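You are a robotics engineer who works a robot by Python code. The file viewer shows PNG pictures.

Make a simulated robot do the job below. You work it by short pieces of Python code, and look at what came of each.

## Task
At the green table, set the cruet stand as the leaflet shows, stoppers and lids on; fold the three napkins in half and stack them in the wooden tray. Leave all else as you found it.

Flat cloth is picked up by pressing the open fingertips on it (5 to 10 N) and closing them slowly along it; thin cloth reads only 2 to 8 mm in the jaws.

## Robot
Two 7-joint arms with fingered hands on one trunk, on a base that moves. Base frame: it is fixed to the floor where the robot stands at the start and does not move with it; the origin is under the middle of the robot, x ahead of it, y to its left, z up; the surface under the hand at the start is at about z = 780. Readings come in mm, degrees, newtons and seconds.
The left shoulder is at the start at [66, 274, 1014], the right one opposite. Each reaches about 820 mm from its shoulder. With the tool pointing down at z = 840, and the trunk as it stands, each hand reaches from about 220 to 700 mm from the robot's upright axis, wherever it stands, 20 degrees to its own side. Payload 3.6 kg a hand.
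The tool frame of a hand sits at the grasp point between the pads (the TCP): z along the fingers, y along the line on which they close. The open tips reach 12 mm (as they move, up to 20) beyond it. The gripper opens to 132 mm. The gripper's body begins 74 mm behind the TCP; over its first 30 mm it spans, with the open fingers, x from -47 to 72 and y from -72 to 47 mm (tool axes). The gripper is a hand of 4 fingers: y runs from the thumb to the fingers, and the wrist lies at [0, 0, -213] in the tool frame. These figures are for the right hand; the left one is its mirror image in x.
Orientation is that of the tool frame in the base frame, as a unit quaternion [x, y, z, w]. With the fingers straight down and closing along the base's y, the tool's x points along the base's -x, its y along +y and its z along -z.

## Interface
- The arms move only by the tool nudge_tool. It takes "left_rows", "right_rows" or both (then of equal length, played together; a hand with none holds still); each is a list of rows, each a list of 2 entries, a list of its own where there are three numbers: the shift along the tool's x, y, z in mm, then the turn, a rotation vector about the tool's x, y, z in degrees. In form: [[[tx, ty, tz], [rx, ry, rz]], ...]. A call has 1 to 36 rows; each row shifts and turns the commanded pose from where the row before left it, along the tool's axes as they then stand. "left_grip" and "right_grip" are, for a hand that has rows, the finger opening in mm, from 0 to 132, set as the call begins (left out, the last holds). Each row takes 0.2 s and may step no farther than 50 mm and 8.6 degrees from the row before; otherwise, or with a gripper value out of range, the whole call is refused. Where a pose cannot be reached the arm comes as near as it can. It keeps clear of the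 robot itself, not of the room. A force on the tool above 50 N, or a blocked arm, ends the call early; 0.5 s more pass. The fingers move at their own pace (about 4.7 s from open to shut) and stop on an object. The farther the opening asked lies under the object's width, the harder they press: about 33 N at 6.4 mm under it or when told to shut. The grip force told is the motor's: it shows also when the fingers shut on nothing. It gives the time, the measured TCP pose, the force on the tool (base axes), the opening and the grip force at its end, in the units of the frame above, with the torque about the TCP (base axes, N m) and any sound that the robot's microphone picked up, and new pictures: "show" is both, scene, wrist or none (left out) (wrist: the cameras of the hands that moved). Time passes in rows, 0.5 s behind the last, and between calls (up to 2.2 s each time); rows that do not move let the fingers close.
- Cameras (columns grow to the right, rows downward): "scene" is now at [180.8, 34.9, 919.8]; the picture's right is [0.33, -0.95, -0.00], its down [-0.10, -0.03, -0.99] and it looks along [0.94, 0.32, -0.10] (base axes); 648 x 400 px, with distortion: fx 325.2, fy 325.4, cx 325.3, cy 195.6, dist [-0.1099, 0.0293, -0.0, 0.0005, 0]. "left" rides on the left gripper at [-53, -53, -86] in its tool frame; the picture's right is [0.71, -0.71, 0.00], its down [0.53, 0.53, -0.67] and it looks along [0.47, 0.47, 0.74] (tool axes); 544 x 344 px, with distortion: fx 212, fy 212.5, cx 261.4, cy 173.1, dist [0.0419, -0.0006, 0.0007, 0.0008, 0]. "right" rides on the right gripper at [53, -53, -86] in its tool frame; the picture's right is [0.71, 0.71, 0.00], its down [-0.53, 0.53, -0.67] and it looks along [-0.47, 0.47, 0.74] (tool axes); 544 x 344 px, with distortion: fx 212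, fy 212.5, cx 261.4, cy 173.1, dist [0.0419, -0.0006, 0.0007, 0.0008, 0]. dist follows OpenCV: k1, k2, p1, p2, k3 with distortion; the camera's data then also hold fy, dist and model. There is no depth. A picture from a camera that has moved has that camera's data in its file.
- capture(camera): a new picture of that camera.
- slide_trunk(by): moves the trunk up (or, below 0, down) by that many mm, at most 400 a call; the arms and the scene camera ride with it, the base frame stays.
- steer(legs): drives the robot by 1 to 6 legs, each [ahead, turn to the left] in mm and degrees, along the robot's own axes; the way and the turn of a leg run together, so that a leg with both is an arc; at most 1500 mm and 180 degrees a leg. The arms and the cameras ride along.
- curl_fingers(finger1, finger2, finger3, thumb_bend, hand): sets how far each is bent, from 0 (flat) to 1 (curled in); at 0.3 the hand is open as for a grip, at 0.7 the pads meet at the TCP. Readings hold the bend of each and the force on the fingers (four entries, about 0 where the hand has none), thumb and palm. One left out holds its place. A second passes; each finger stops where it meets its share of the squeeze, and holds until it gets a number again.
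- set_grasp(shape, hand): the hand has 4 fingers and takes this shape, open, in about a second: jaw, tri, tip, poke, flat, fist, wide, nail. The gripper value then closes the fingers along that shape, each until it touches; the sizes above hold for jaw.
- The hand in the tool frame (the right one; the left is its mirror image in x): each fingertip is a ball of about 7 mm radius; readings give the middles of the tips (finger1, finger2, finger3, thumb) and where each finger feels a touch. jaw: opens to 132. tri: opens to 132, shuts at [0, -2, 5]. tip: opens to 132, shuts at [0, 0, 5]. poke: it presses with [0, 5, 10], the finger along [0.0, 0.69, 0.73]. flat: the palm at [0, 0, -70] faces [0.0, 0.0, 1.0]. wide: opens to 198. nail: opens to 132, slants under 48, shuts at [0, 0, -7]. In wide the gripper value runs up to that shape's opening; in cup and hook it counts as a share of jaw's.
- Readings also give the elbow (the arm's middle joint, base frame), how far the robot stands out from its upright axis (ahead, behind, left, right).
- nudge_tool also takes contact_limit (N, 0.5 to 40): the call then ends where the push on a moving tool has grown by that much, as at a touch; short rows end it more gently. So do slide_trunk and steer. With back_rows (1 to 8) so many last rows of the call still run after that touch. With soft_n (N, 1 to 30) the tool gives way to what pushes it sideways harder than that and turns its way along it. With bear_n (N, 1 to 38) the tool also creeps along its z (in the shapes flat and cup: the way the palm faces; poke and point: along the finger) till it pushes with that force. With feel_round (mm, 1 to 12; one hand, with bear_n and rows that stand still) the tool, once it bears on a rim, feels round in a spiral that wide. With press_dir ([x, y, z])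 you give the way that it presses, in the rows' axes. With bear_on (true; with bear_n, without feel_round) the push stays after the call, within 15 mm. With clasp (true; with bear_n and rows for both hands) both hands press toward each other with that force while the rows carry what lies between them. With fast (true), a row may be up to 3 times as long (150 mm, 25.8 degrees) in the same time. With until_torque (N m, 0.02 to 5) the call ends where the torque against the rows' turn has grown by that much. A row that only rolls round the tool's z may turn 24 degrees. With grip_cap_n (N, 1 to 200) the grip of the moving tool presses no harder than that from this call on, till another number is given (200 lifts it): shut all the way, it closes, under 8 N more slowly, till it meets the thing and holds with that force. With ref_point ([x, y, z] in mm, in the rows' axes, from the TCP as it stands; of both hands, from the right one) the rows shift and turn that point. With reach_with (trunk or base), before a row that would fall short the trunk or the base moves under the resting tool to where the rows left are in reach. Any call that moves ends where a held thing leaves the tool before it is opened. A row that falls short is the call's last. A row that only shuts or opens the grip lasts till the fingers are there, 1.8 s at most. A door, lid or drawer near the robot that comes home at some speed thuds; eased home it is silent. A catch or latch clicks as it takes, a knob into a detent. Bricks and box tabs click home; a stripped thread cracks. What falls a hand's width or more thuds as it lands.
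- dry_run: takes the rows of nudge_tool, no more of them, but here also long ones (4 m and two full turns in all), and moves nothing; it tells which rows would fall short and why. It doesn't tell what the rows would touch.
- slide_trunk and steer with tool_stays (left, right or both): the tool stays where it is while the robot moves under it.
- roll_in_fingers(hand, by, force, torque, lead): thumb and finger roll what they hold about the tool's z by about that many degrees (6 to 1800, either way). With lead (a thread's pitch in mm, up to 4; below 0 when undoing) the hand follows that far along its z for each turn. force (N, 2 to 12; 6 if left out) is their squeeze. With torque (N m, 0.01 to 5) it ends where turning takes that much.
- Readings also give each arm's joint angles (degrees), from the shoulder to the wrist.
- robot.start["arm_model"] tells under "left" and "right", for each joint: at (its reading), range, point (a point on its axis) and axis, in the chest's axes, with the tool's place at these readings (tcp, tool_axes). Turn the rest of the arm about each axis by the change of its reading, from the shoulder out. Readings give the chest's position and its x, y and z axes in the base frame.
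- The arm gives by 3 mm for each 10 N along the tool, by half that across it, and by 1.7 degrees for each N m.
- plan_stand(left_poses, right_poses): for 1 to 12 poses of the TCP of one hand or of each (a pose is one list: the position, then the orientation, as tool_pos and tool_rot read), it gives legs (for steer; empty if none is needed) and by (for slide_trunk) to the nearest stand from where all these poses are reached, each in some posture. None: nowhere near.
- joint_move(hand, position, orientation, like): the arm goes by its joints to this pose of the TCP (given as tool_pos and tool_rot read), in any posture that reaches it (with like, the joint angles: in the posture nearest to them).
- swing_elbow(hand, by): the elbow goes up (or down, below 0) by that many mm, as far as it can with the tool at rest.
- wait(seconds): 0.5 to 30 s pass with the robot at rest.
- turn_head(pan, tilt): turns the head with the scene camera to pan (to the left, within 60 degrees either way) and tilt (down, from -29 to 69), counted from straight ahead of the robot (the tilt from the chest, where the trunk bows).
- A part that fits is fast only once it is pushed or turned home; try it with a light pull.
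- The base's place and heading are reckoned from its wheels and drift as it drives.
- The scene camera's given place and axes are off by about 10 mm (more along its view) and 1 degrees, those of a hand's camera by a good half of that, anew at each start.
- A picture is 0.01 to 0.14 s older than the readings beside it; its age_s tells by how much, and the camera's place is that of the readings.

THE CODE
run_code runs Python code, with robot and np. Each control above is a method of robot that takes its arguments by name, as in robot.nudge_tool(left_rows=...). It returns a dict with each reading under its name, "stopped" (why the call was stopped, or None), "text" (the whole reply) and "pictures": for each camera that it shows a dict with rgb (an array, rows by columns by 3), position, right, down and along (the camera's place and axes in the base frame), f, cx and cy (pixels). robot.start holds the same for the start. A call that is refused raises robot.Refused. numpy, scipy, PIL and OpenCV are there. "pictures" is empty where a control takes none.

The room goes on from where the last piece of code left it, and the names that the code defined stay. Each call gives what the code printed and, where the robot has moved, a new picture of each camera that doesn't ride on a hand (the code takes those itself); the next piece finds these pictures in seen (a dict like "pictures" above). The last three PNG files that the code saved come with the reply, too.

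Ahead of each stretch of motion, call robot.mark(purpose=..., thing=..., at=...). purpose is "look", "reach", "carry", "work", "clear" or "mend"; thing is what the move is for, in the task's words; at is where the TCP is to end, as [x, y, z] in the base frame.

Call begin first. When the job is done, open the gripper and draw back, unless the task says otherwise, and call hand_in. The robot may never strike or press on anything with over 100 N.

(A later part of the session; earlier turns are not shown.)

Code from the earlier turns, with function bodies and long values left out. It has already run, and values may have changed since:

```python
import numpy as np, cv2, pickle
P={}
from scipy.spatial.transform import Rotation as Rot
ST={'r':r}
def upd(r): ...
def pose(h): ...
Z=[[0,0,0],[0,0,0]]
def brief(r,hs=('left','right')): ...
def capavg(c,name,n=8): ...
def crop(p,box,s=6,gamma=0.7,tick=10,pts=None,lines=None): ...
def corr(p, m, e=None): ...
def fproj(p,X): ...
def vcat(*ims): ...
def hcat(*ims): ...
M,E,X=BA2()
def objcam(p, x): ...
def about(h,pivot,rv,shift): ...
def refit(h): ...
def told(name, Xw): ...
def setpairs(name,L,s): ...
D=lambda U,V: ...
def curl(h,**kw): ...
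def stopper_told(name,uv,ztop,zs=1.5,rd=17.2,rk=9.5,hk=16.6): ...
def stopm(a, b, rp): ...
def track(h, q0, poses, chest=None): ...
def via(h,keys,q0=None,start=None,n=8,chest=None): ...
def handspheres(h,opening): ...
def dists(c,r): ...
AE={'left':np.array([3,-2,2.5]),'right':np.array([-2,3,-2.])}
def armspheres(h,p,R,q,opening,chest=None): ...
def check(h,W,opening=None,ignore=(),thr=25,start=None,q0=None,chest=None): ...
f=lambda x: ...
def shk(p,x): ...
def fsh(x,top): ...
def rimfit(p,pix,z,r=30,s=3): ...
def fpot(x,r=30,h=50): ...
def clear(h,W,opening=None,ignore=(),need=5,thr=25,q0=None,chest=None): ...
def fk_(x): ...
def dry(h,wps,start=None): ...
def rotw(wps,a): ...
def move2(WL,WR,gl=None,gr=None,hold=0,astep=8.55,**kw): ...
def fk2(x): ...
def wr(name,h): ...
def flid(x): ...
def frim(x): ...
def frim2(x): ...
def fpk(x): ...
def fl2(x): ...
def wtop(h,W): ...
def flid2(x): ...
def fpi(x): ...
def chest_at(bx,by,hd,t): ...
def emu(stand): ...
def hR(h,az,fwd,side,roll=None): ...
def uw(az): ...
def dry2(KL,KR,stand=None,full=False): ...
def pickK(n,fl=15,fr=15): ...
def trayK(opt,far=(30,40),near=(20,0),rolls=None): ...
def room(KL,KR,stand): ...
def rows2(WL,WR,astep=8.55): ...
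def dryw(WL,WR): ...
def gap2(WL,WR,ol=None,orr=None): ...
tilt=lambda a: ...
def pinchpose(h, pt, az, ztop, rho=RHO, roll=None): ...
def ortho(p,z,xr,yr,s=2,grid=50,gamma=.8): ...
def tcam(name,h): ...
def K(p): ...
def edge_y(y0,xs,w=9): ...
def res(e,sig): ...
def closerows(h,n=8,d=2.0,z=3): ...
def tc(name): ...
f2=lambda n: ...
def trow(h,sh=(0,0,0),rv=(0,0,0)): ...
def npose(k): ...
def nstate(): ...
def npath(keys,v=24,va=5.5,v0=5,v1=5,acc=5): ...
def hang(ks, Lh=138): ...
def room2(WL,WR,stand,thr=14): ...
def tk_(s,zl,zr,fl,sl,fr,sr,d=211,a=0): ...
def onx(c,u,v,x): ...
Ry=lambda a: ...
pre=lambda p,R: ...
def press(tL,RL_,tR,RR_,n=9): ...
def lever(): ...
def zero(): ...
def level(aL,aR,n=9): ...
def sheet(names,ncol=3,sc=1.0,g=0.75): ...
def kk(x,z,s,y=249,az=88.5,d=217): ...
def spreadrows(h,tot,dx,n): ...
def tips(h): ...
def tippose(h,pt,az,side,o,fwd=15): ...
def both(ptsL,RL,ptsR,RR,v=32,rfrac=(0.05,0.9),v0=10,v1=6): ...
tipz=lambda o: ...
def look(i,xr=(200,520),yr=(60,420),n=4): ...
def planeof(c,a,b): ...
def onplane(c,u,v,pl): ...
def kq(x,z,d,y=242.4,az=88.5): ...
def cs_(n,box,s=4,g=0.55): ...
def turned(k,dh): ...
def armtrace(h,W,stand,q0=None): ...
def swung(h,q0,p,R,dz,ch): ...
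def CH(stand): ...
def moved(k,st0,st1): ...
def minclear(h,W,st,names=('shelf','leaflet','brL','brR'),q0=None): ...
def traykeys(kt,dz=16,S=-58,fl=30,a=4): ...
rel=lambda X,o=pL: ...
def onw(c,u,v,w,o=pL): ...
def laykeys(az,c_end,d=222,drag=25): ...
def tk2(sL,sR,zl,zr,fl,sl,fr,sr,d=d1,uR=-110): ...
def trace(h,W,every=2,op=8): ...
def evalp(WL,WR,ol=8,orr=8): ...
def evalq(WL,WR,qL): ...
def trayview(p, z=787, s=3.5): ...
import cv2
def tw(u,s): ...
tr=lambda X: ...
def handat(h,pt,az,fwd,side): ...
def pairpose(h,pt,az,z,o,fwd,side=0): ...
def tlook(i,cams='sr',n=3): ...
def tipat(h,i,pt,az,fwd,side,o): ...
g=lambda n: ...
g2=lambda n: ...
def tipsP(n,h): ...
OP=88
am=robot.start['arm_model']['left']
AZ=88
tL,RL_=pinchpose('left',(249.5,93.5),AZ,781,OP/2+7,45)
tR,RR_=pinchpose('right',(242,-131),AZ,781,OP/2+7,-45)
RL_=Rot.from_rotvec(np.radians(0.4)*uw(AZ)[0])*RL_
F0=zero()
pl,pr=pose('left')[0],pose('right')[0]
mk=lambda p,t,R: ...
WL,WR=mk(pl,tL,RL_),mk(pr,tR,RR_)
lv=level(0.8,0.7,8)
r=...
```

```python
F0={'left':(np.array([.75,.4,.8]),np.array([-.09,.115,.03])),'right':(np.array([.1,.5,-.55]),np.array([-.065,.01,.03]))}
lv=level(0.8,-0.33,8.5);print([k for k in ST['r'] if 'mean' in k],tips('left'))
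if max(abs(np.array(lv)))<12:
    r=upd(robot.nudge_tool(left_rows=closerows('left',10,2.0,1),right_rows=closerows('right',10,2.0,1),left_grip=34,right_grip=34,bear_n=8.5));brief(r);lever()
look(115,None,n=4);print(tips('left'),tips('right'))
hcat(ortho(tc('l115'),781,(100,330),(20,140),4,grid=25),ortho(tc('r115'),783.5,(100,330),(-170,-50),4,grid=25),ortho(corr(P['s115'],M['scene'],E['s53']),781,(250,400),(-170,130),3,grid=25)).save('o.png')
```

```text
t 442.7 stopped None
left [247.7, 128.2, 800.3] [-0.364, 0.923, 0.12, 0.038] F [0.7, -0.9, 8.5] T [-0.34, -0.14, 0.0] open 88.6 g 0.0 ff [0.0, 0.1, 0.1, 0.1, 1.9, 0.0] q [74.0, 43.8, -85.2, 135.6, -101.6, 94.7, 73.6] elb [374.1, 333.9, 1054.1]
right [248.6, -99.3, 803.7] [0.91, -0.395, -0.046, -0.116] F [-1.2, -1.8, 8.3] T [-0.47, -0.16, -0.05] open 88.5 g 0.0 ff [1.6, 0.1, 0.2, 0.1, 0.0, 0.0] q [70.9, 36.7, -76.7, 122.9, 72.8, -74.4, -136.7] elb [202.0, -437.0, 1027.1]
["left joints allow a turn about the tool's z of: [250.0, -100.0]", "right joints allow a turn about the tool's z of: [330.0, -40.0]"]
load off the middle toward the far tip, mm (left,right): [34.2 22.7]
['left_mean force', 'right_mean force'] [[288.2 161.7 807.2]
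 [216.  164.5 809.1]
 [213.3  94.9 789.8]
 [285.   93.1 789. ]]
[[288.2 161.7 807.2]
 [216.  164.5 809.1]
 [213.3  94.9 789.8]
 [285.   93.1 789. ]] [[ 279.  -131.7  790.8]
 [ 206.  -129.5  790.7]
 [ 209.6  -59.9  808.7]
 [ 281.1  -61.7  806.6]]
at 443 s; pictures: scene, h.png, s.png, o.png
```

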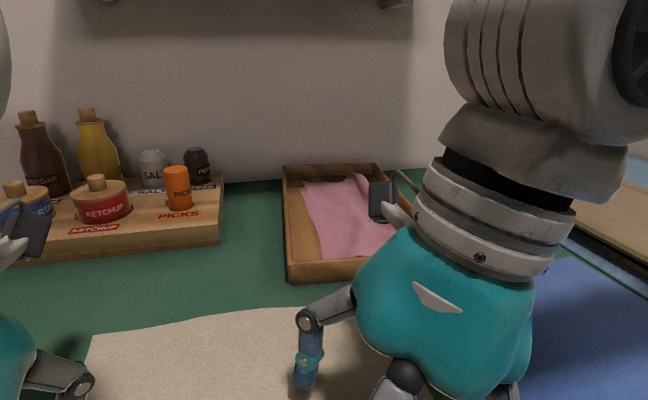

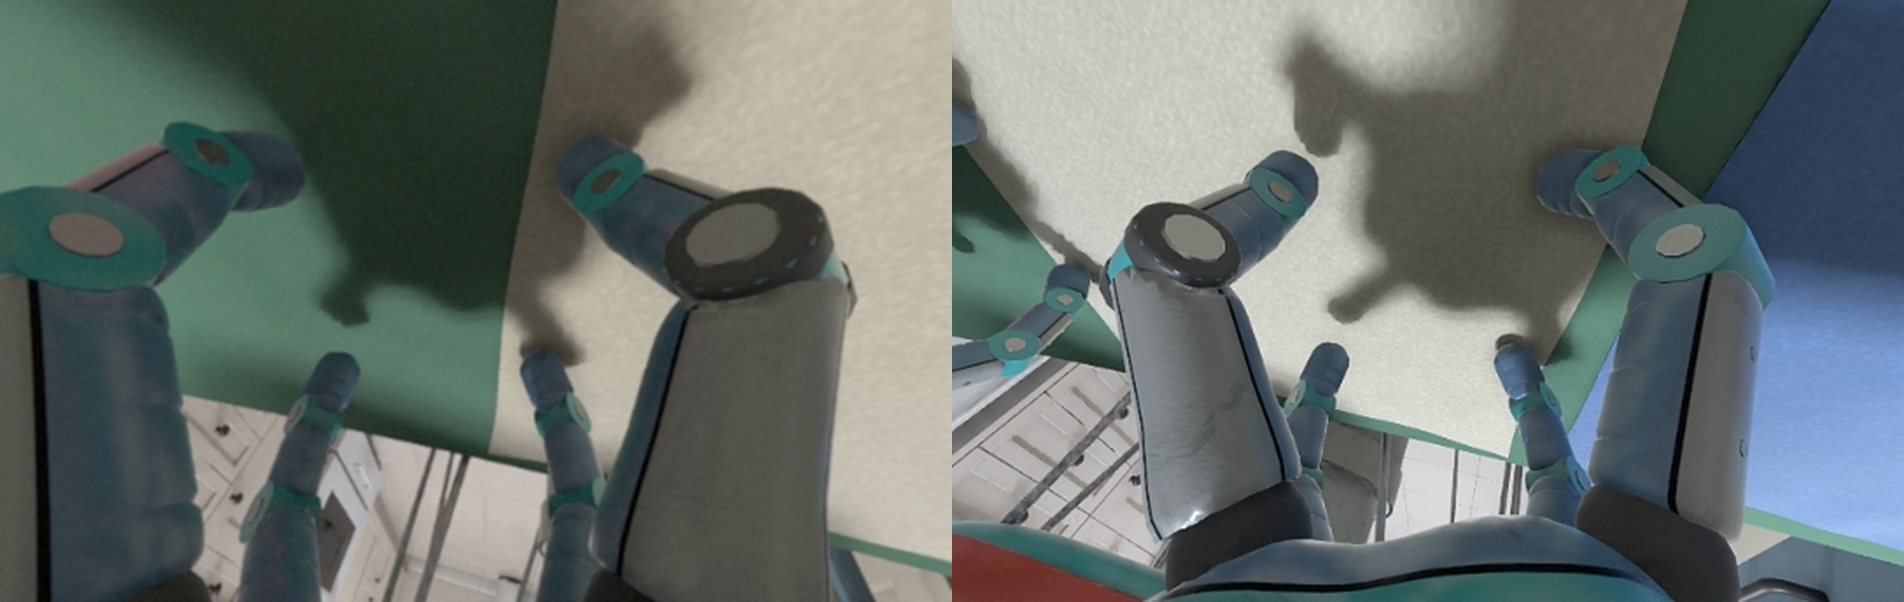

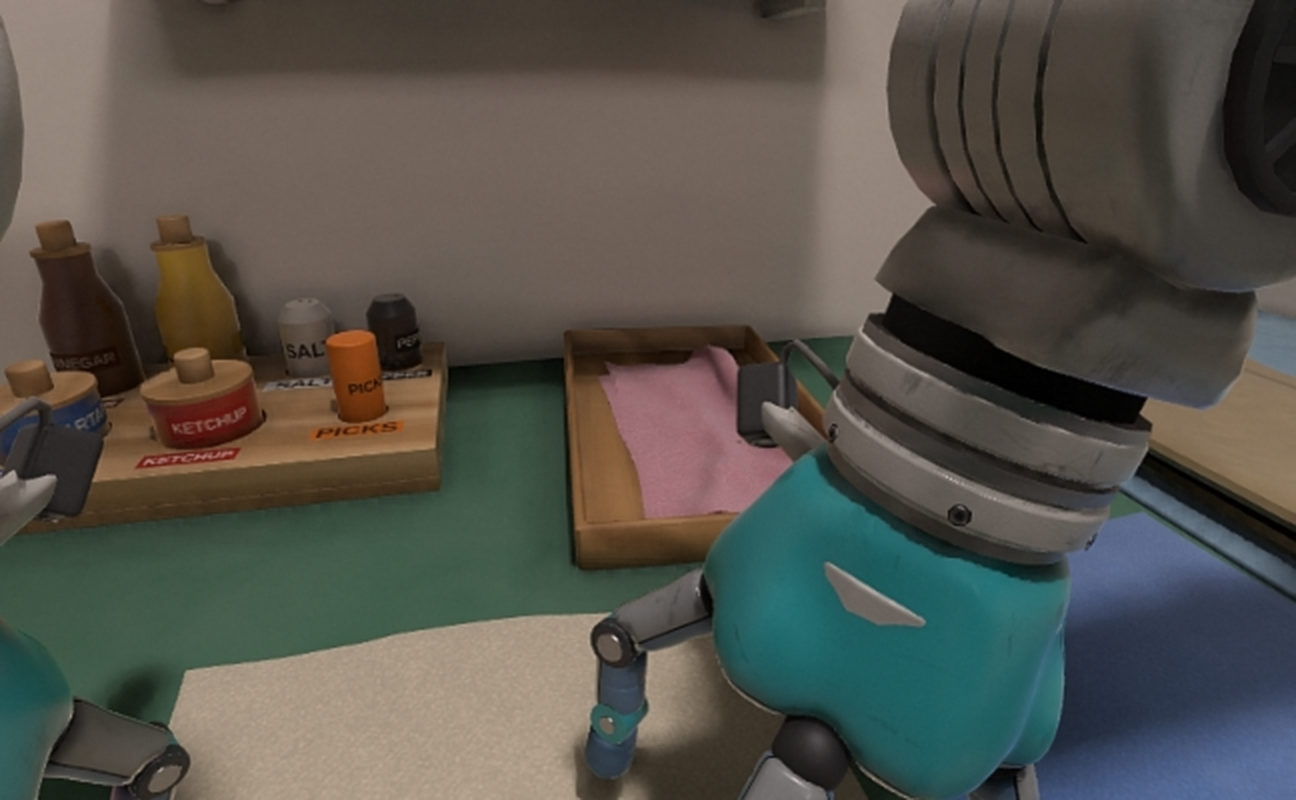

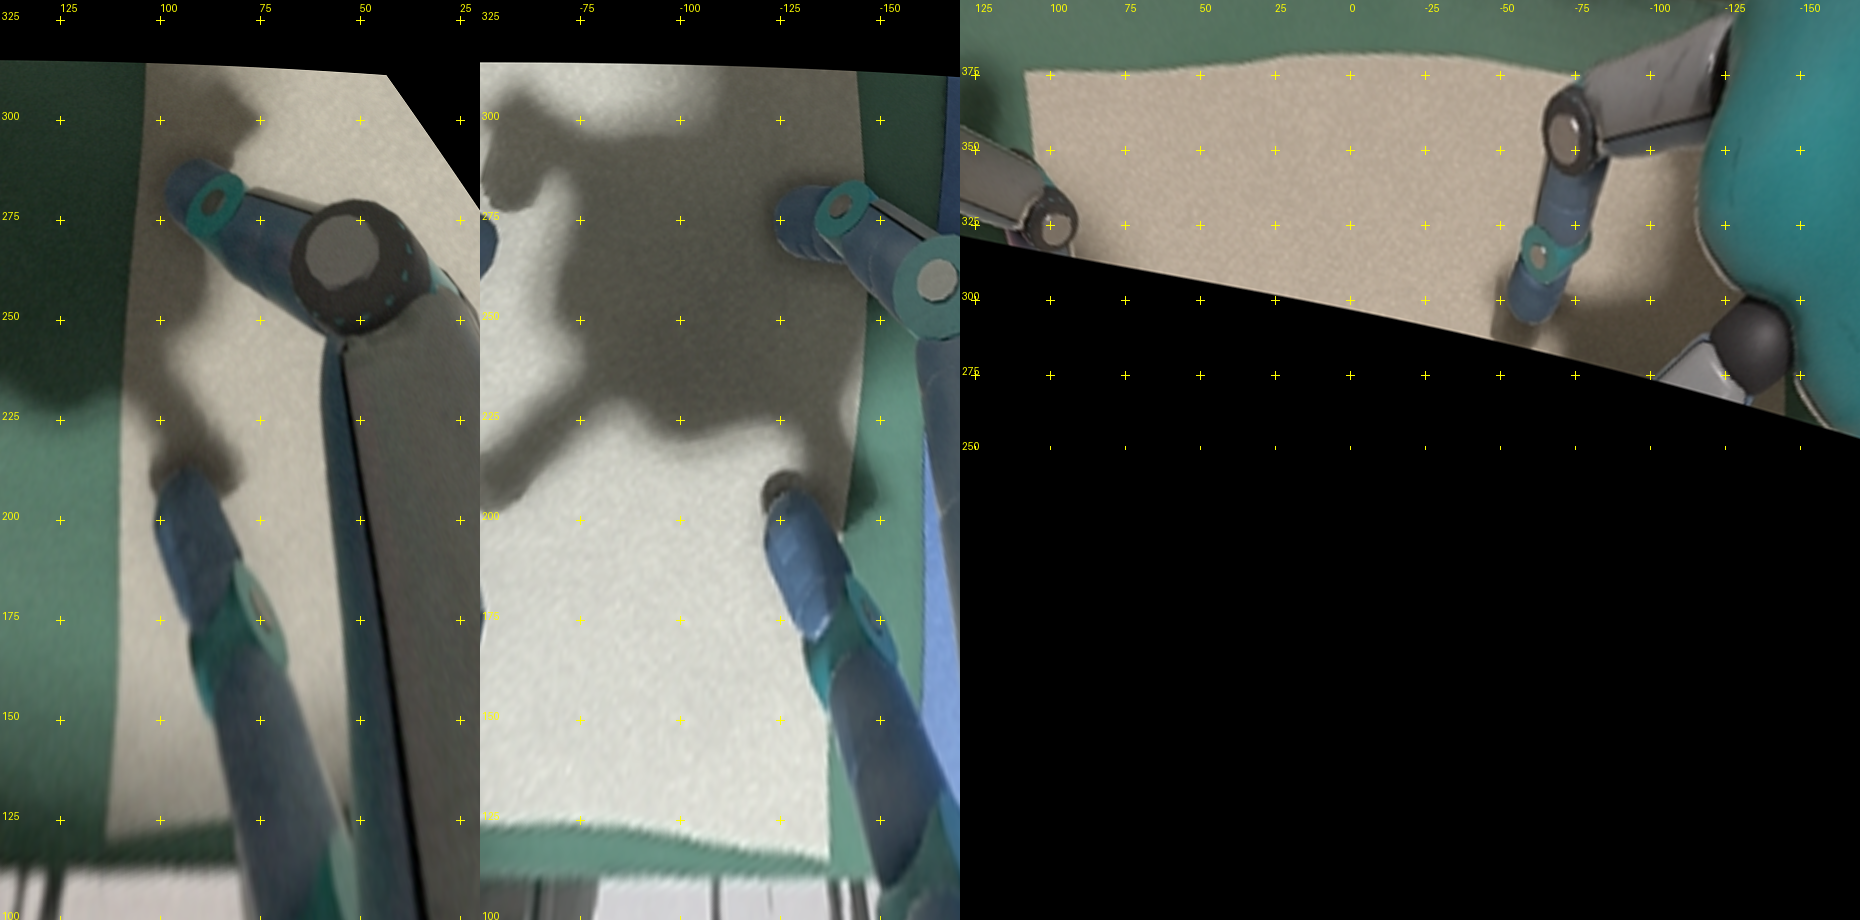

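```python
u,w=uw(AZ)
r=upd(robot.nudge_tool(left_rows=[trow('left',rv=u*-0.38)]+[Z]*2,right_rows=[trow('right',rv=u*-0.35)]+[Z]*2,bear_n=9));brief(r);lever()
r=upd(robot.nudge_tool(left_rows=closerows('left',5,2.0,1),right_rows=closerows('right',5,2.0,1),left_grip=61,right_grip=61,bear_n=9));brief(r);lever()
look(116,None,n=4);print(tips('left'),tips('right'))
def o3(i):hcat(ortho(tc('l%d'%i),781,(100,330),(20,140),4,grid=25),ortho(tc('r%d'%i),783.5,(100,330),(-170,-50),4,grid=25),ortho(corr(P['s%d'%i],M['scene'],E['s53']),781,(250,400),(-170,130),3,grid=25)).save('o.png')
o3(116)
```

```text
t 443.6 stopped None
left [247.6, 128.1, 800.0] [-0.363, 0.923, 0.117, 0.043] F [0.3, -0.3, 7.6] T [-0.36, -0.12, -0.02] open 88.0 g 0.1 ff [0.0, 0.0, 0.0, 0.1, 1.5, 0.1] q [74.0, 43.7, -85.4, 135.9, -102.2, 94.9, 74.2] elb [373.8, 333.1, 1053.0]
right [248.4, -99.3, 803.5] [0.91, -0.395, -0.042, -0.116] F [-0.9, -2.2, 7.7] T [-0.4, -0.08, -0.03] open 88.5 g 0.0 ff [1.6, 0.1, 0.0, 0.0, 0.1, 0.0] q [70.9, 36.6, -76.9, 123.3, 72.2, -74.5, -136.2] elb [202.0, -437.0, 1027.1]
["left joints allow a turn about the tool's z of: [250.0, -100.0]", "right joints allow a turn about the tool's z of: [330.0, -40.0]"]
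load off the middle toward the far tip, mm (left,right): [36.8 13.9]
t 445.3 stopped None
left [246.4, 121.6, 796.2] [-0.363, 0.923, 0.124, 0.04] F [-0.8, 4.3, 8.4] T [-0.2, 0.05, 0.05] open 57.8 g 0.0 ff [0.0, 0.1, 0.1, 0.0, 2.4, 0.1] q [74.0, 41.7, -85.6, 134.0, -101.6, 95.2, 74.2] elb [374.8, 323.1, 1048.9]
right [247.3, -107.0, 799.3] [0.91, -0.393, -0.046, -0.121] F [0.4, 3.2, 6.2] T [-0.16, 0.04, 0.03] open 58.9 g 0.1 ff [1.4, 1.1, 0.0, 0.0, 0.1, 0.0] q [69.8, 38.5, -77.0, 123.8, 72.0, -73.2, -137.8] elb [194.9, -446.0, 1025.0]
["left joints allow a turn about the tool's z of: [250.0, -100.0]", "right joints allow a turn about the tool's z of: [330.0, -40.0]"]
load off the middle toward the far tip, mm (left,right): [12.2 -4.4]
[[275.7 145.4 800.8]
 [224.3 147.8 802.2]
 [225.   98.9 790.4]
 [271.6  98.8 789.1]] [[ 265.  -126.3  790.2]
 [ 219.6 -124.8  789.6]
 [ 217.2  -76.6  802.4]
 [ 269.8  -79.3  802.2]]
at 445 s; pictures: scene, h.png, s.png, o.png
```

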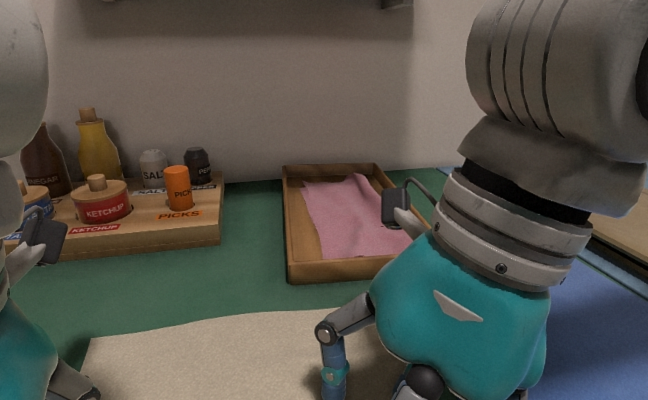

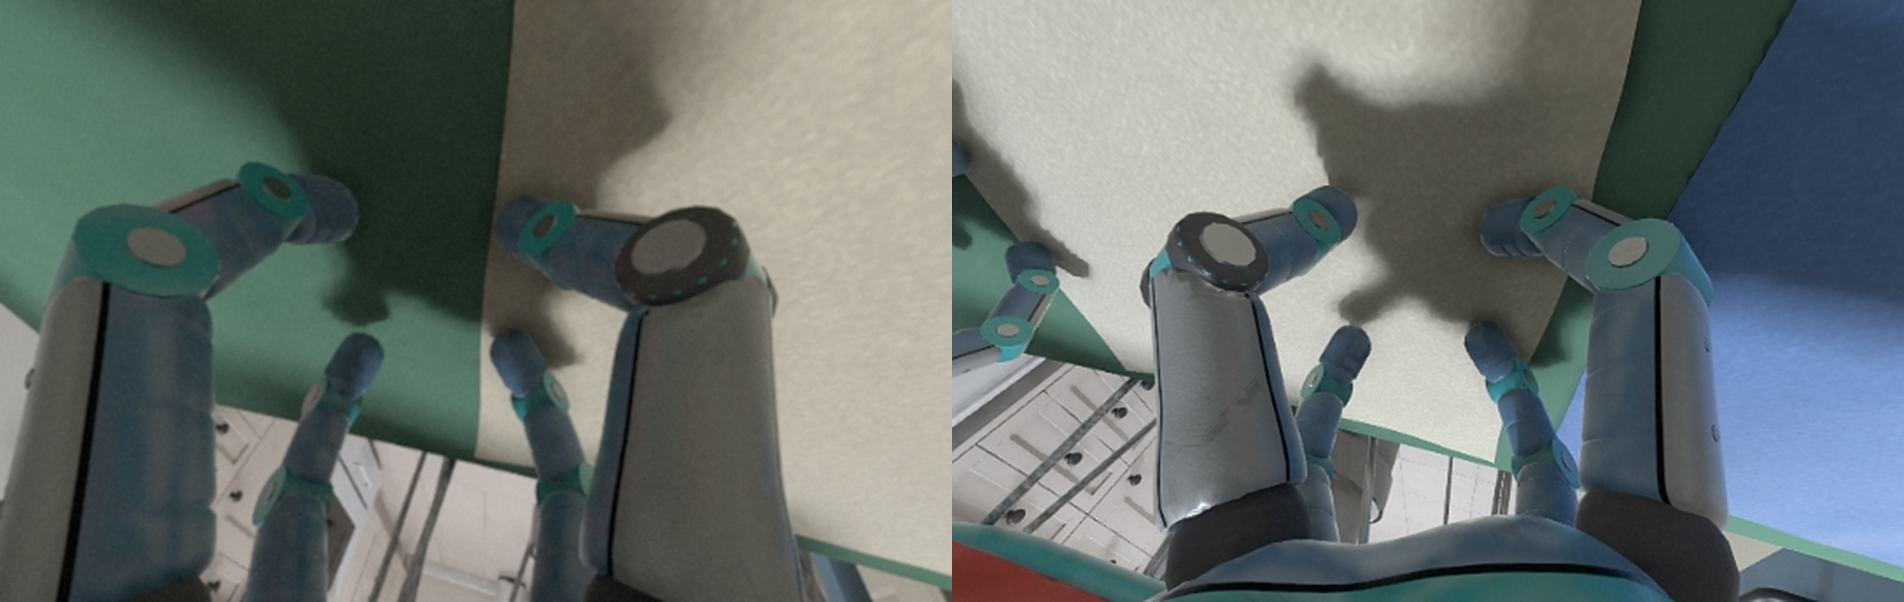

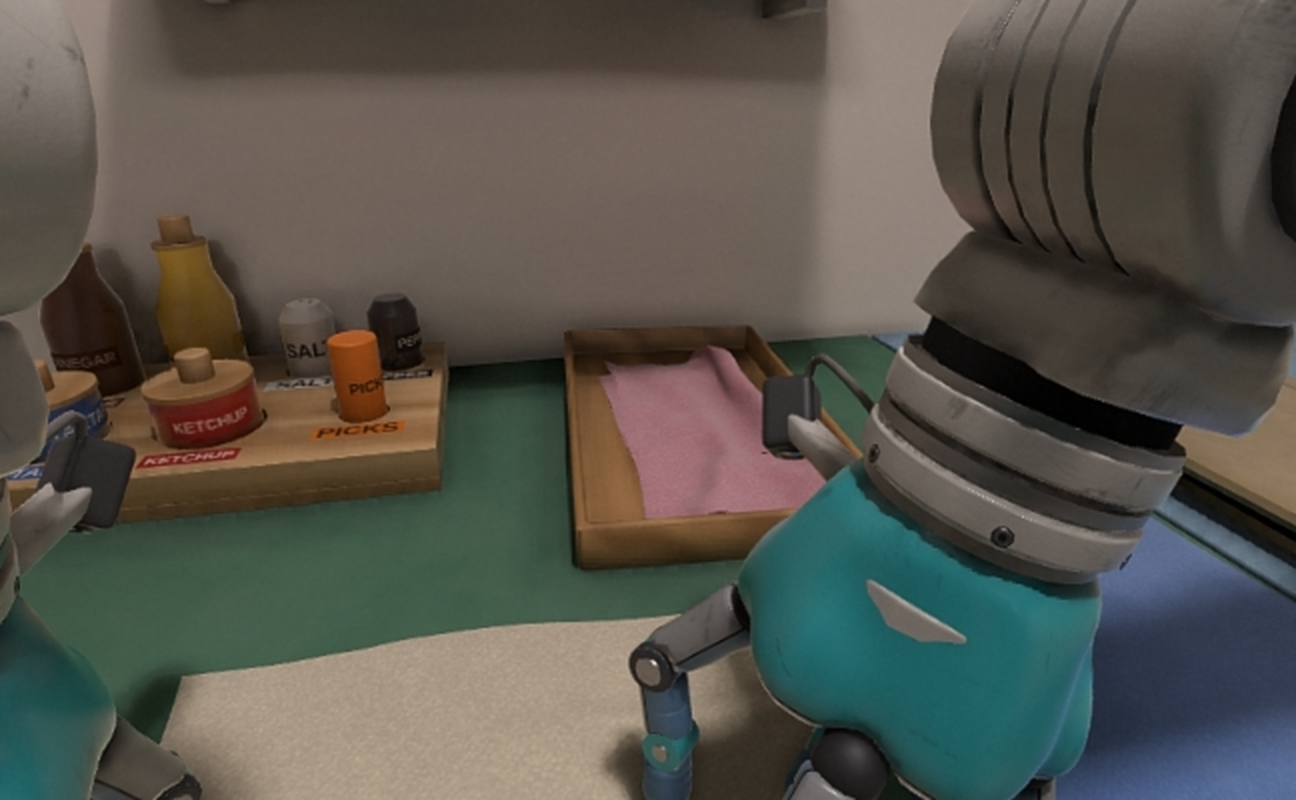

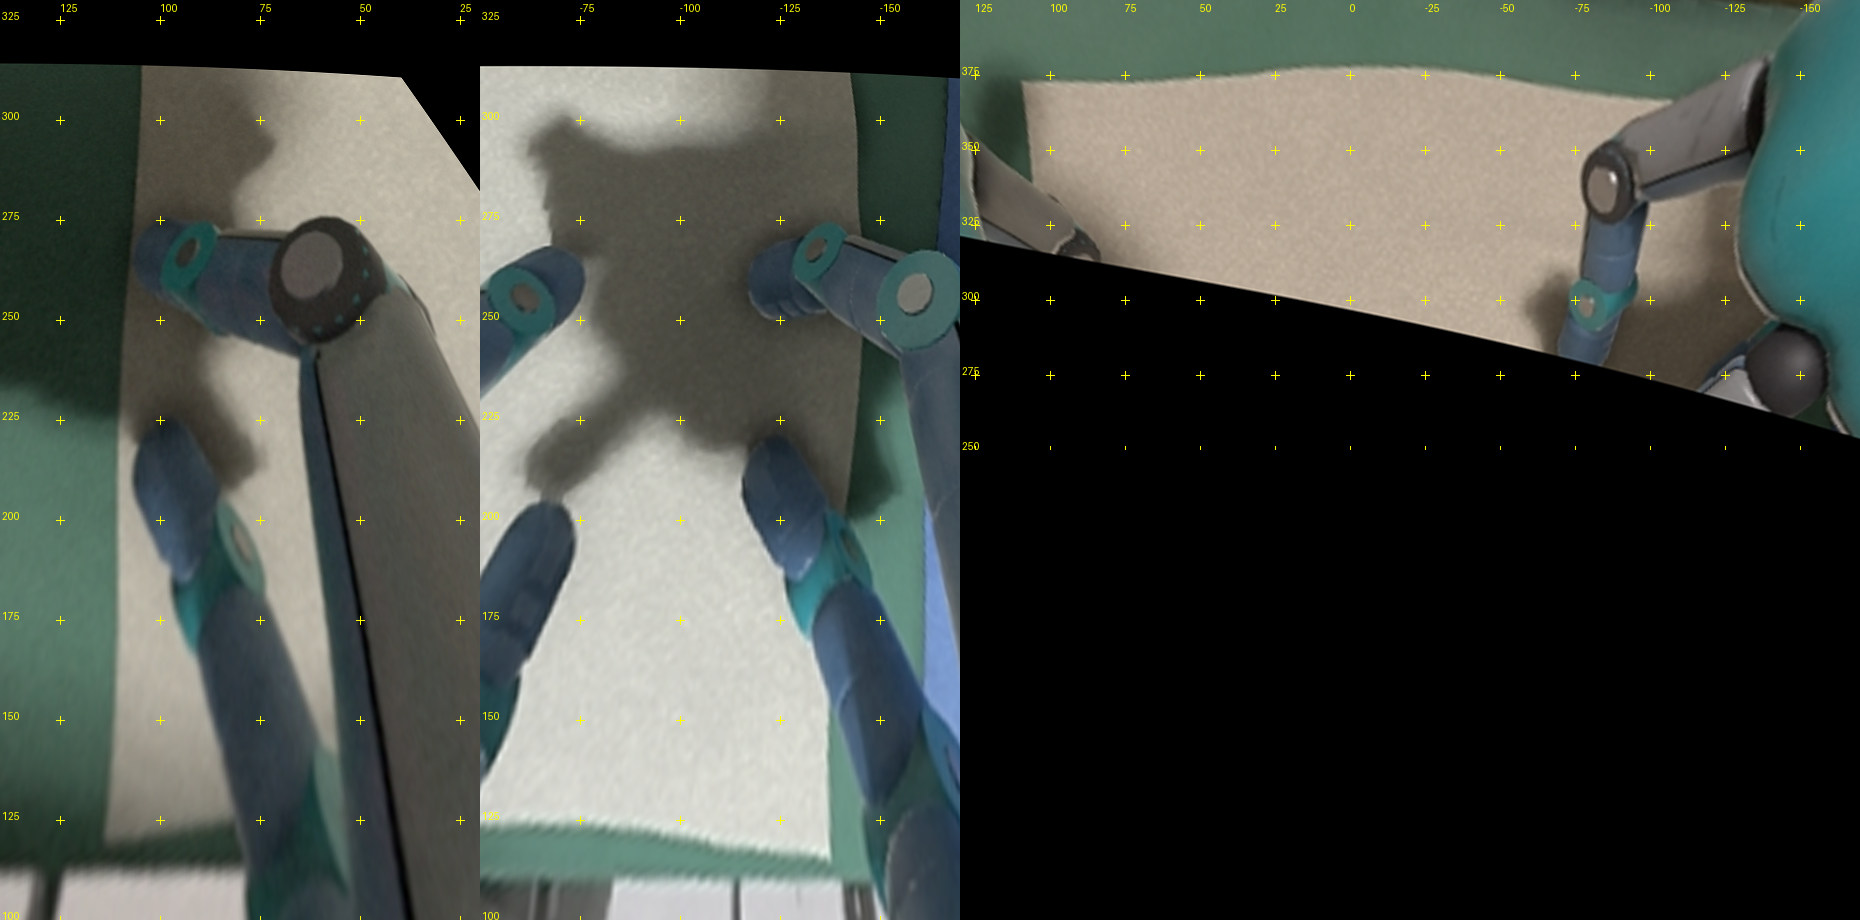

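```python
def og(p,z,xr,yr,s=3):
    xs=np.arange(xr[1],xr[0],-1/s);ys=np.arange(yr[1],yr[0],-1/s);Y,Xg=np.meshgrid(ys,xs)
    Q=np.c_[Xg.ravel(),Y.ravel(),np.full(Xg.size,z)];uv=fproj(p,Q)
    a=np.log(cv2.remap(p['rgb'].astype(np.float32).mean(2),uv[:,0].reshape(Xg.shape).astype(np.float32),uv[:,1].reshape(Xg.shape).astype(np.float32),cv2.INTER_CUBIC).clip(5,255))
    return np.clip(cv2.GaussianBlur(a,(0,0),1.2)-cv2.GaussianBlur(a,(0,0),5),-.02,.02)
def flow(n0,n1,z,xs,ys,xr=(110,320),yr=(-170,130),w=9,m=16,s=3):
    A=og(tc(n0),z,xr,yr,s);B=og(tc(n1),z,xr,yr,s)
    for x in xs:
        o=[]
        for y in ys:
            i,j=int((xr[1]-x)*s),int((yr[1]-y)*s);T=A[i-w*s:i+w*s,j-w*s:j+w*s];i0,j0=max(i-(w+m)*s,0),max(j-(w+m)*s,0);S=B[i0:i+(w+m)*s,j0:j+(w+m)*s]
            c=cv2.matchTemplate(S,T,cv2.TM_CCOEFF_NORMED);k=np.unravel_index(c.argmax(),c.shape)
            o.append('%5.1f,%5.1f(%.2f)'%(-(k[0]+i0-(i-w*s))/s,-(k[1]+j0-(j-w*s))/s,c.max()) if c.max()>.42 else '       -         ')
        print(x,' '.join(o))
flow('r115','r116',783.5,range(300,130,-12),(50,10,-30,-70,-95,-112,-132))
flow('l115','l116',781,range(300,130,-12),(95,75,55))
hcat(crop(P['l116'],(240,60,380,280),4,gamma=.8),crop(P['r116'],(240,60,390,280),4,gamma=.6),crop(P['r116'],(0,60,130,230),5,gamma=1.2)).save('a.png')
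print(ST['r'].get('left_touch'),ST['r'].get('right_touch'),ST['r']['left_fingertips'],ST['r']['right_fingertips'])
```

```text
300        -           -3.0,  1.0(0.93)  -3.0,  1.3(0.76)  -4.0, -8.3(0.71)  -4.0,  2.7(0.71)        -           -4.7,  1.3(0.54)
288  -2.7,  0.7(0.87)  -2.7,  1.0(0.90)  -2.7,  1.0(0.90)        -           -2.3,  1.3(0.52)  -2.3,  1.0(0.50)        -         
276  -2.7,  0.7(0.90)  -2.3,  0.7(0.91)  -2.3,  1.0(0.43)   5.0,  7.7(0.53)  -1.7,  1.0(0.73)  -1.7,  1.0(0.59)        -         
264  -2.3,  0.7(0.90)  -2.0,  0.7(0.71)        -           -9.7, -8.0(0.46)  -1.3,  0.7(0.65)        -                 -         
252  -2.3,  0.7(0.85)        -                 -           -2.0, -9.3(0.55)  -1.0,  0.7(0.56)  -0.3,  0.7(0.47)        -         
240        -            6.7,-14.0(0.43)        -           -2.3, -9.0(0.69)  -0.7,  0.3(0.60)  -0.3,  0.3(0.63)   0.0,  0.7(0.56)
228        -                 -          -16.0, -6.7(0.45)  -5.0, -7.0(0.73)  -2.3, -8.0(0.50)        -                 -         
216        -                 -                 -           -2.0,-10.7(0.75)  -2.7, -7.0(0.49)        -                 -         
204        -                 -                 -           15.7, -0.3(0.47)  -0.3,  0.0(0.86)        -                 -         
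192        -                 -                 -                 -            0.0,  0.0(0.89)   0.0,  0.3(0.68) -14.3, -6.3(0.52)
180        -                 -            2.3,-14.3(0.50)        -            0.0,  0.0(0.87)   0.0,  0.0(0.88)  -4.0, -2.7(0.54)
168        -                 -           -8.3, -7.7(0.58)        -            0.0,  0.0(0.85)   0.0,  0.0(0.87)  15.0,  4.3(0.55)
156        -                 -                 -            0.0,  0.0(0.70)   0.0,  0.0(0.81)   0.3,  0.0(0.82)  16.0,  4.3(0.55)
144  -2.7, -7.0(0.42)  15.0, -9.0(0.48)        -            0.0,  0.0(0.77)   0.0,  0.0(0.83)   0.0,  0.0(0.78)   0.3,  0.0(0.61)
132        -            7.3,-14.7(0.55) -13.0, -8.3(0.45)   0.0,  0.0(0.80)   0.0,  0.0(0.85)   0.0,  0.0(0.73)   0.0, -0.3(0.84)
300  -3.3,  1.0(0.64)  -6.0, -4.0(0.65)  -3.0,  1.3(0.78)
288        -          -10.3,  0.3(0.54)  -2.7,  1.3(0.71)
276        -                 -           -4.3,  6.7(0.72)
264        -           -4.3, -3.3(0.49)  -2.7,  7.3(0.58)
252        -          -13.0, -0.7(0.48)        -         
240  -3.3, -8.7(0.72)        -           -7.0,  5.3(0.53)
228  -6.0,-11.3(0.71)        -          -12.0,  4.3(0.83)
216        -           14.7,  3.3(0.47) -13.3,  3.7(0.90)
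204        -                 -          -15.3,  3.0(0.86)
192   9.7,  4.3(0.48)        -          -14.0,  3.0(0.83)
180 -16.0, -4.7(0.61)  16.0,  4.7(0.78) -16.0,  2.3(0.76)
168  -9.0, -3.3(0.67)  16.0,  4.7(0.63) -13.3,  2.3(0.73)
156  -4.0, -2.7(0.72)  14.3,  3.3(0.47)  16.0,  5.3(0.66)
144   0.3,  0.0(0.65)        -           16.0,  4.3(0.67)
132  -0.7,  0.0(0.68)   5.0,  1.3(0.42)  -3.0,  2.0(0.56)
[None, None, None, [3.8, -34.2, 11.1]] [[31.5, 4.3, 11.7], [3.9, 31.6, 11.5], None, None] [[-35.6, 0.1, 4.9], [0.3, 37.0, 5.0], [33.9, -0.4, 3.8], [0.0, -32.4, 4.3]] [[32.3, 0.1, 4.1], [0.2, 32.2, 4.6], [-37.7, -0.3, 4.6], [0.4, -36.7, 4.6]]
at 445 s; pictures: a.png
```

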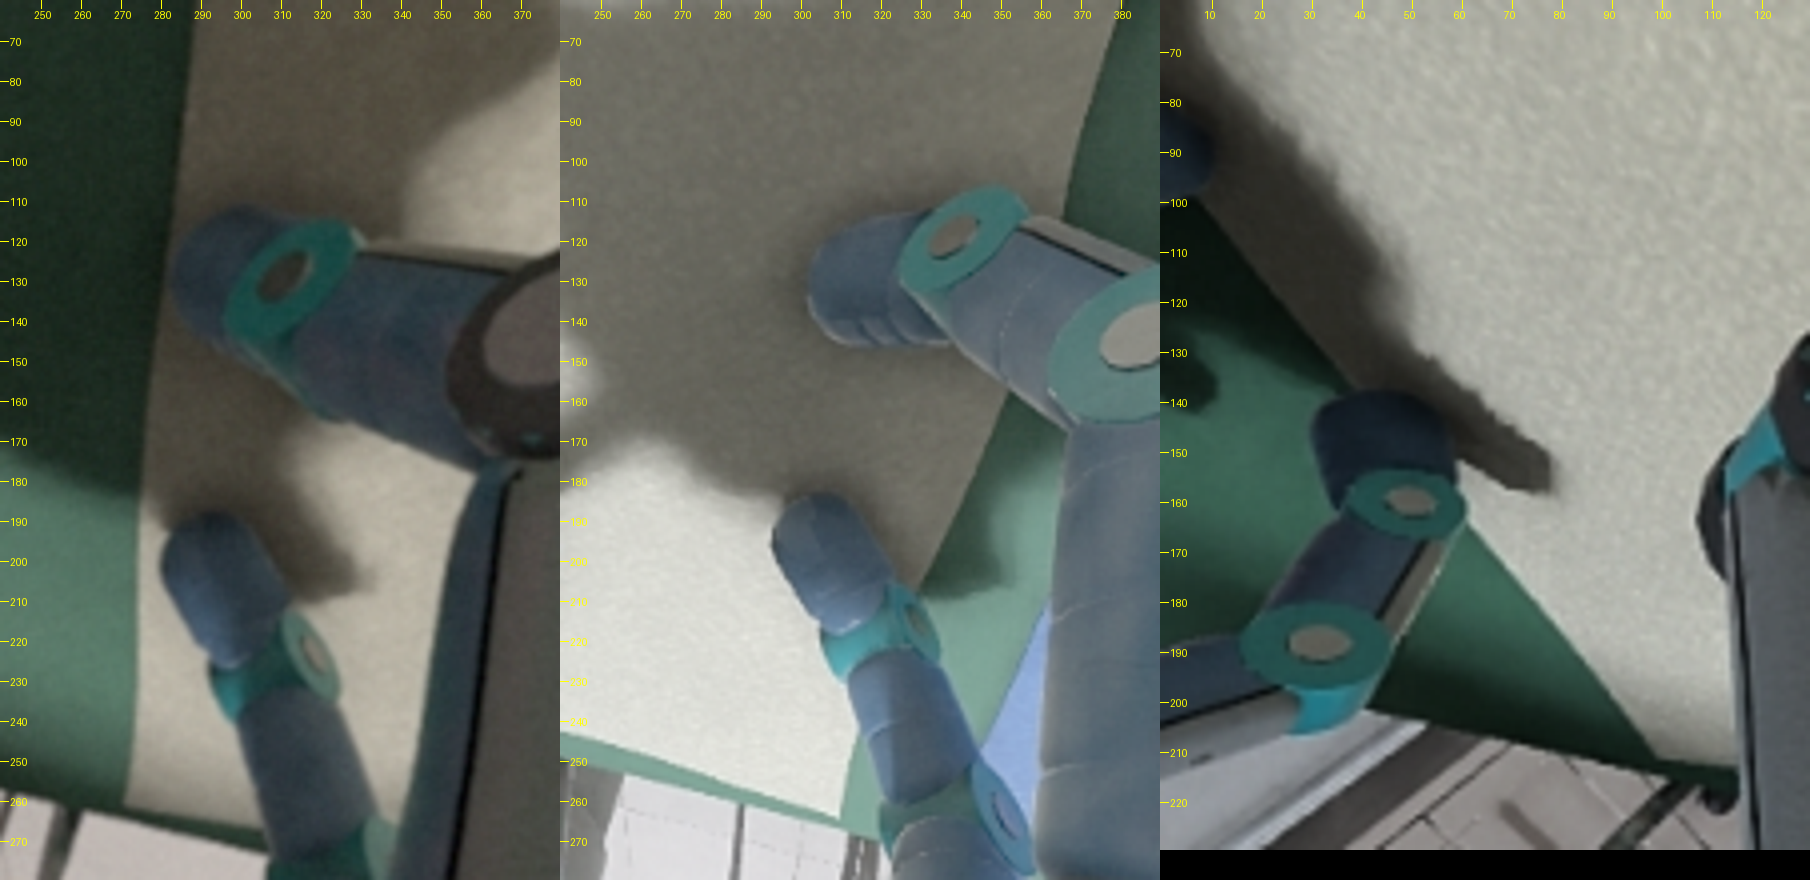

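```python
def touch(n):
    s=P[n]['state']
    for h in('left','right'):
        R=Rot.from_quat(s[h+'_tool_rot']);p=np.array(s[h+'_tool_pos'])+AE[h];t=s.get(h+'_touch')
        if not t:print(n,h,'no touch');continue
        print(n,h,'o',s[h+'_opening'],'Fz',s[h+'_wrist_force'][2],[(i,R.apply(np.array(q)-s[h+'_fingertips'][i]).round(1).tolist(),'at',(p+R.apply(q)).round(1).tolist()) for i,q in enumerate(t) if q is not None])
for n in('l61','l62','l65','l66','l67','l68','l88','l89','l97','l106','l114','l115','l116'):touch(n)
```

```text
l61 left o 57.0 Fz 9.2 [(2, [2.8, -1.5, -7.7], 'at', [226.9, 352.9, 781.3]), (3, [-2.0, -3.3, -8.1], 'at', [272.8, 350.0, 780.6])]
l61 right o 58.0 Fz 9.7 [(0, [-1.8, -0.7, -6.2], 'at', [271.8, 137.6, 782.1]), (1, [2.7, -0.2, -8.2], 'at', [227.3, 137.8, 780.2])]
l62 left no touch
l62 right o 0.0 Fz 14.4 [(1, [2.6, 0.7, -6.9], 'at', [245.6, 142.1, 781.3])]
l65 left o 90.5 Fz 9.6 [(2, [1.8, -0.9, -8.7], 'at', [216.5, 351.2, 781.0])]
l65 right o 90.5 Fz 6.4 [(0, [-0.8, -3.6, -8.8], 'at', [285.8, 137.6, 780.8])]
l66 left o 55.0 Fz 6.2 [(2, [3.3, -0.2, -8.7], 'at', [231.0, 353.8, 781.0]), (3, [0.2, -1.5, -7.6], 'at', [271.0, 352.4, 781.5])]
l66 right o 56.2 Fz 2.5 [(0, [-2.5, -1.7, -8.2], 'at', [273.8, 141.4, 780.6])]
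l67 left no touch
l67 right o 25.6 Fz 4.1 [(0, [-3.4, -1.2, -6.8], 'at', [259.5, 146.2, 781.2]), (1, [4.8, 0.5, -6.9], 'at', [241.2, 148.3, 780.9])]
l68 left o 0.0 Fz 6.7 [(3, [-2.5, -1.7, -7.7], 'at', [254.1, 354.3, 781.2])]
l68 right no touch
l88 left o 93.3 Fz 9.9 [(2, [1.3, -2.8, -7.9], 'at', [317.5, 340.4, 780.9])]
l88 right o 93.8 Fz 9.0 [(0, [-1.0, -3.7, -8.4], 'at', [382.8, 125.8, 782.0]), (1, [-0.1, -3.7, -7.1], 'at', [308.6, 131.4, 782.8])]
l89 left no touch
l89 right no touch
l97 left no touch
l97 right no touch
l106 left no touch
l106 right no touch
l114 left o 88.0 Fz 9.1 [(2, [2.8, -1.4, -6.1], 'at', [214.8, 93.9, 783.5])]
l114 right o 88.3 Fz 8.5 [(0, [-1.4, -2.5, -9.3], 'at', [277.7, -134.2, 781.4]), (1, [1.6, -2.4, -9.0], 'at', [208.4, -131.5, 781.7])]
l115 left o 88.6 Fz 8.5 [(3, [0.4, -4.2, -8.3], 'at', [285.4, 89.0, 780.7])]
l115 right o 88.5 Fz 8.3 [(0, [-1.4, -2.4, -9.0], 'at', [277.6, -134.1, 781.8])]
l116 left o 57.8 Fz 8.4 [(3, [-1.7, -2.0, -7.6], 'at', [270.0, 96.8, 781.5])]
l116 right o 58.9 Fz 6.2 [(0, [-3.5, -0.3, -8.0], 'at', [261.4, -126.5, 782.3]), (1, [3.1, -0.4, -7.2], 'at', [222.6, -125.2, 782.4])]
at 445 s; pictures: none, as the robot has not moved
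```

```python
u,w=uw(AZ)
r=upd(robot.nudge_tool(left_rows=[trow('left',sh=-u*4.3,rv=u*-0.17)]*3+[Z]*2,right_rows=[trow('right',sh=u*1.2)]*3+[Z]*2,bear_n=8));brief(r);lever();print(r['left_touch'],r['right_touch'],tips('left'))
capavg('left','l117',3);capavg('right','r117',3)
r=upd(robot.nudge_tool(left_rows=closerows('left',5,2.2,1),right_rows=closerows('right',5,2.2,1),left_grip=30,right_grip=30,bear_n=8));brief(r);lever();print(r['left_touch'],r['right_touch'])
look(118,None,n=4);print(tips('left'),tips('right'));o3(118)
```

```text
t 446.8 stopped None
left [245.7, 109.8, 797.7] [-0.364, 0.923, 0.12, 0.044] F [-1.0, 7.1, 12.8] T [-0.26, 0.05, 0.09] open 61.8 g 0.1 ff [0.0, 0.1, 0.5, 0.0, 3.7, 0.1] q [74.6, 39.4, -85.2, 132.8, -101.4, 95.8, 75.4] elb [377.0, 311.1, 1046.9]
right [247.5, -103.4, 801.3] [0.911, -0.393, -0.045, -0.119] F [0.7, 1.6, 9.7] T [-0.28, 0.06, 0.04] open 61.6 g 0.0 ff [2.1, 2.3, 0.1, 0.0, 0.0, 0.0] q [70.3, 37.7, -76.9, 123.6, 72.2, -73.7, -137.2] elb [197.9, -442.1, 1026.0]
["left joints allow a turn about the tool's z of: [250.0, -100.0]", "right joints allow a turn about the tool's z of: [330.0, -40.0]"]
load off the middle toward the far tip, mm (left,right): [ 8.2 -4.9]
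[None, None, [38.3, -4.3, 12.8], [3.5, -40.5, 11.4]] [[39.2, 4.1, 13.0], [3.6, 37.6, 13.3], None, None] [[276.3 134.2 802.1]
 [223.5 136.  803.3]
 [221.   84.9 789.8]
 [274.1  83.7 789.5]]
t 448.4 stopped stopped in row 6 (left hand): the held thing left the tool; the commanded pose is now the measured one
left [246.3, 98.5, 793.5] [-0.364, 0.922, 0.122, 0.043] F [0.6, 2.2, 6.4] T [-0.1, 0.13, 0.03] open 29.2 g 0.1 ff [0.1, 0.0, 0.1, 0.0, 0.6, 0.0] q [74.7, 37.2, -85.3, 130.6, -101.5, 95.8, 75.4] elb [376.8, 298.9, 1043.1]
right [247.2, -114.0, 797.1] [0.91, -0.394, -0.047, -0.119] F [0.6, 0.1, 1.1] T [-0.02, 0.03, 0.02] open 29.5 g 0.1 ff [0.2, 0.0, 0.0, 0.0, 0.0, 0.0] q [69.5, 39.6, -77.1, 124.3, 72.1, -72.9, -138.4] elb [191.2, -452.1, 1025.9]
["left joints allow a turn about the tool's z of: [250.0, -100.0]", "right joints allow a turn about the tool's z of: [330.0, -40.0]", 'stopped in row 6 (left hand): the held thing left the tool; the commanded pose is now the measured one']
load off the middle toward the far tip, mm (left,right): [ -2.1 -17.4]
Traceback (most recent call last):
  File "code247", line 4, in <module>
    r=upd(robot.nudge_tool(left_rows=closerows('left',5,2.2,1),right_rows=closerows('right',5,2.2,1),left_grip=30,right_grip=30,bear_n=8));brief(r);lever();print(r['left_touch'],r['right_touch'])
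                                                                                                                                                                                  ~^^^^^^^^^^^^^^^
KeyError: 'right_touch'
at 449 s; pictures: scene
```

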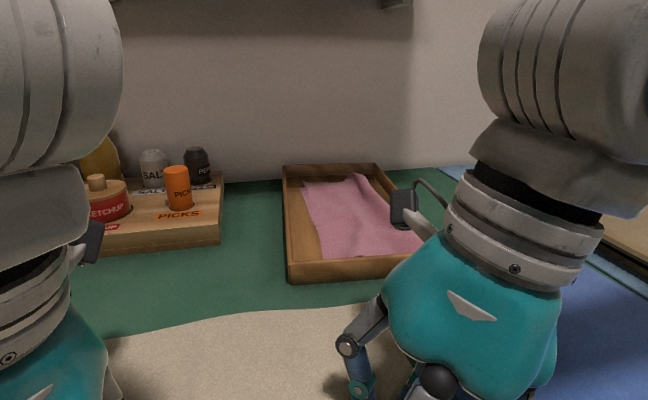

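```python
look(118,None,n=4);print(tips('left'),tips('right'));o3(118)
vcat(hcat(crop(P['l117'],(200,50,400,280),4,gamma=.8),crop(P['r117'],(200,50,400,280),4,gamma=.6)),hcat(crop(P['l118'],(200,50,400,280),4,gamma=.8),crop(P['r118'],(200,50,400,280),4,gamma=.6))).save('s.png')
flow('r115','r118',783.5,range(300,130,-24),(50,10,-30,-70,-95,-112,-132))
```

```text
[[264.9 113.3 795.8]
 [235.2 113.7 796.4]
 [234.8  85.8 790.2]
 [261.7  85.4 789. ]] [[ 256.  -125.3  790.1]
 [ 229.5 -123.1  788.7]
 [ 228.3  -96.1  797.1]
 [ 257.2  -96.   797.2]]
300        -                 -           -2.7, -0.7(0.91)  -6.7,-16.0(0.43)  -2.7,-16.0(0.60)  -4.7,  0.3(0.44)  -5.3,  0.7(0.74)
276  -2.7, -7.0(0.48)        -                 -          -16.0,-10.7(0.50)  -3.7,  0.3(0.65)  -4.7,  0.7(0.64)        -         
252        -                 -                 -           12.0,-13.3(0.49)        -                 -                 -         
228        -                 -                 -                 -                 -                 -                 -         
204        -                 -                 -                 -                 -                 -                 -         
180        -                 -                 -                 -           10.3,  0.7(0.45)  11.3,  1.0(0.86) -13.3,  1.0(0.44)
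156        -                 -                 -                 -           10.7,  0.0(0.78)  11.3,  0.3(0.75)  12.3,  0.3(0.50)
132        -                 -                 -            9.0,-16.0(0.56)  10.7, -0.3(0.86)  11.7, -0.3(0.80)  12.0, -0.3(0.82)
at 449 s; pictures: h.png, o.png, s.png
```

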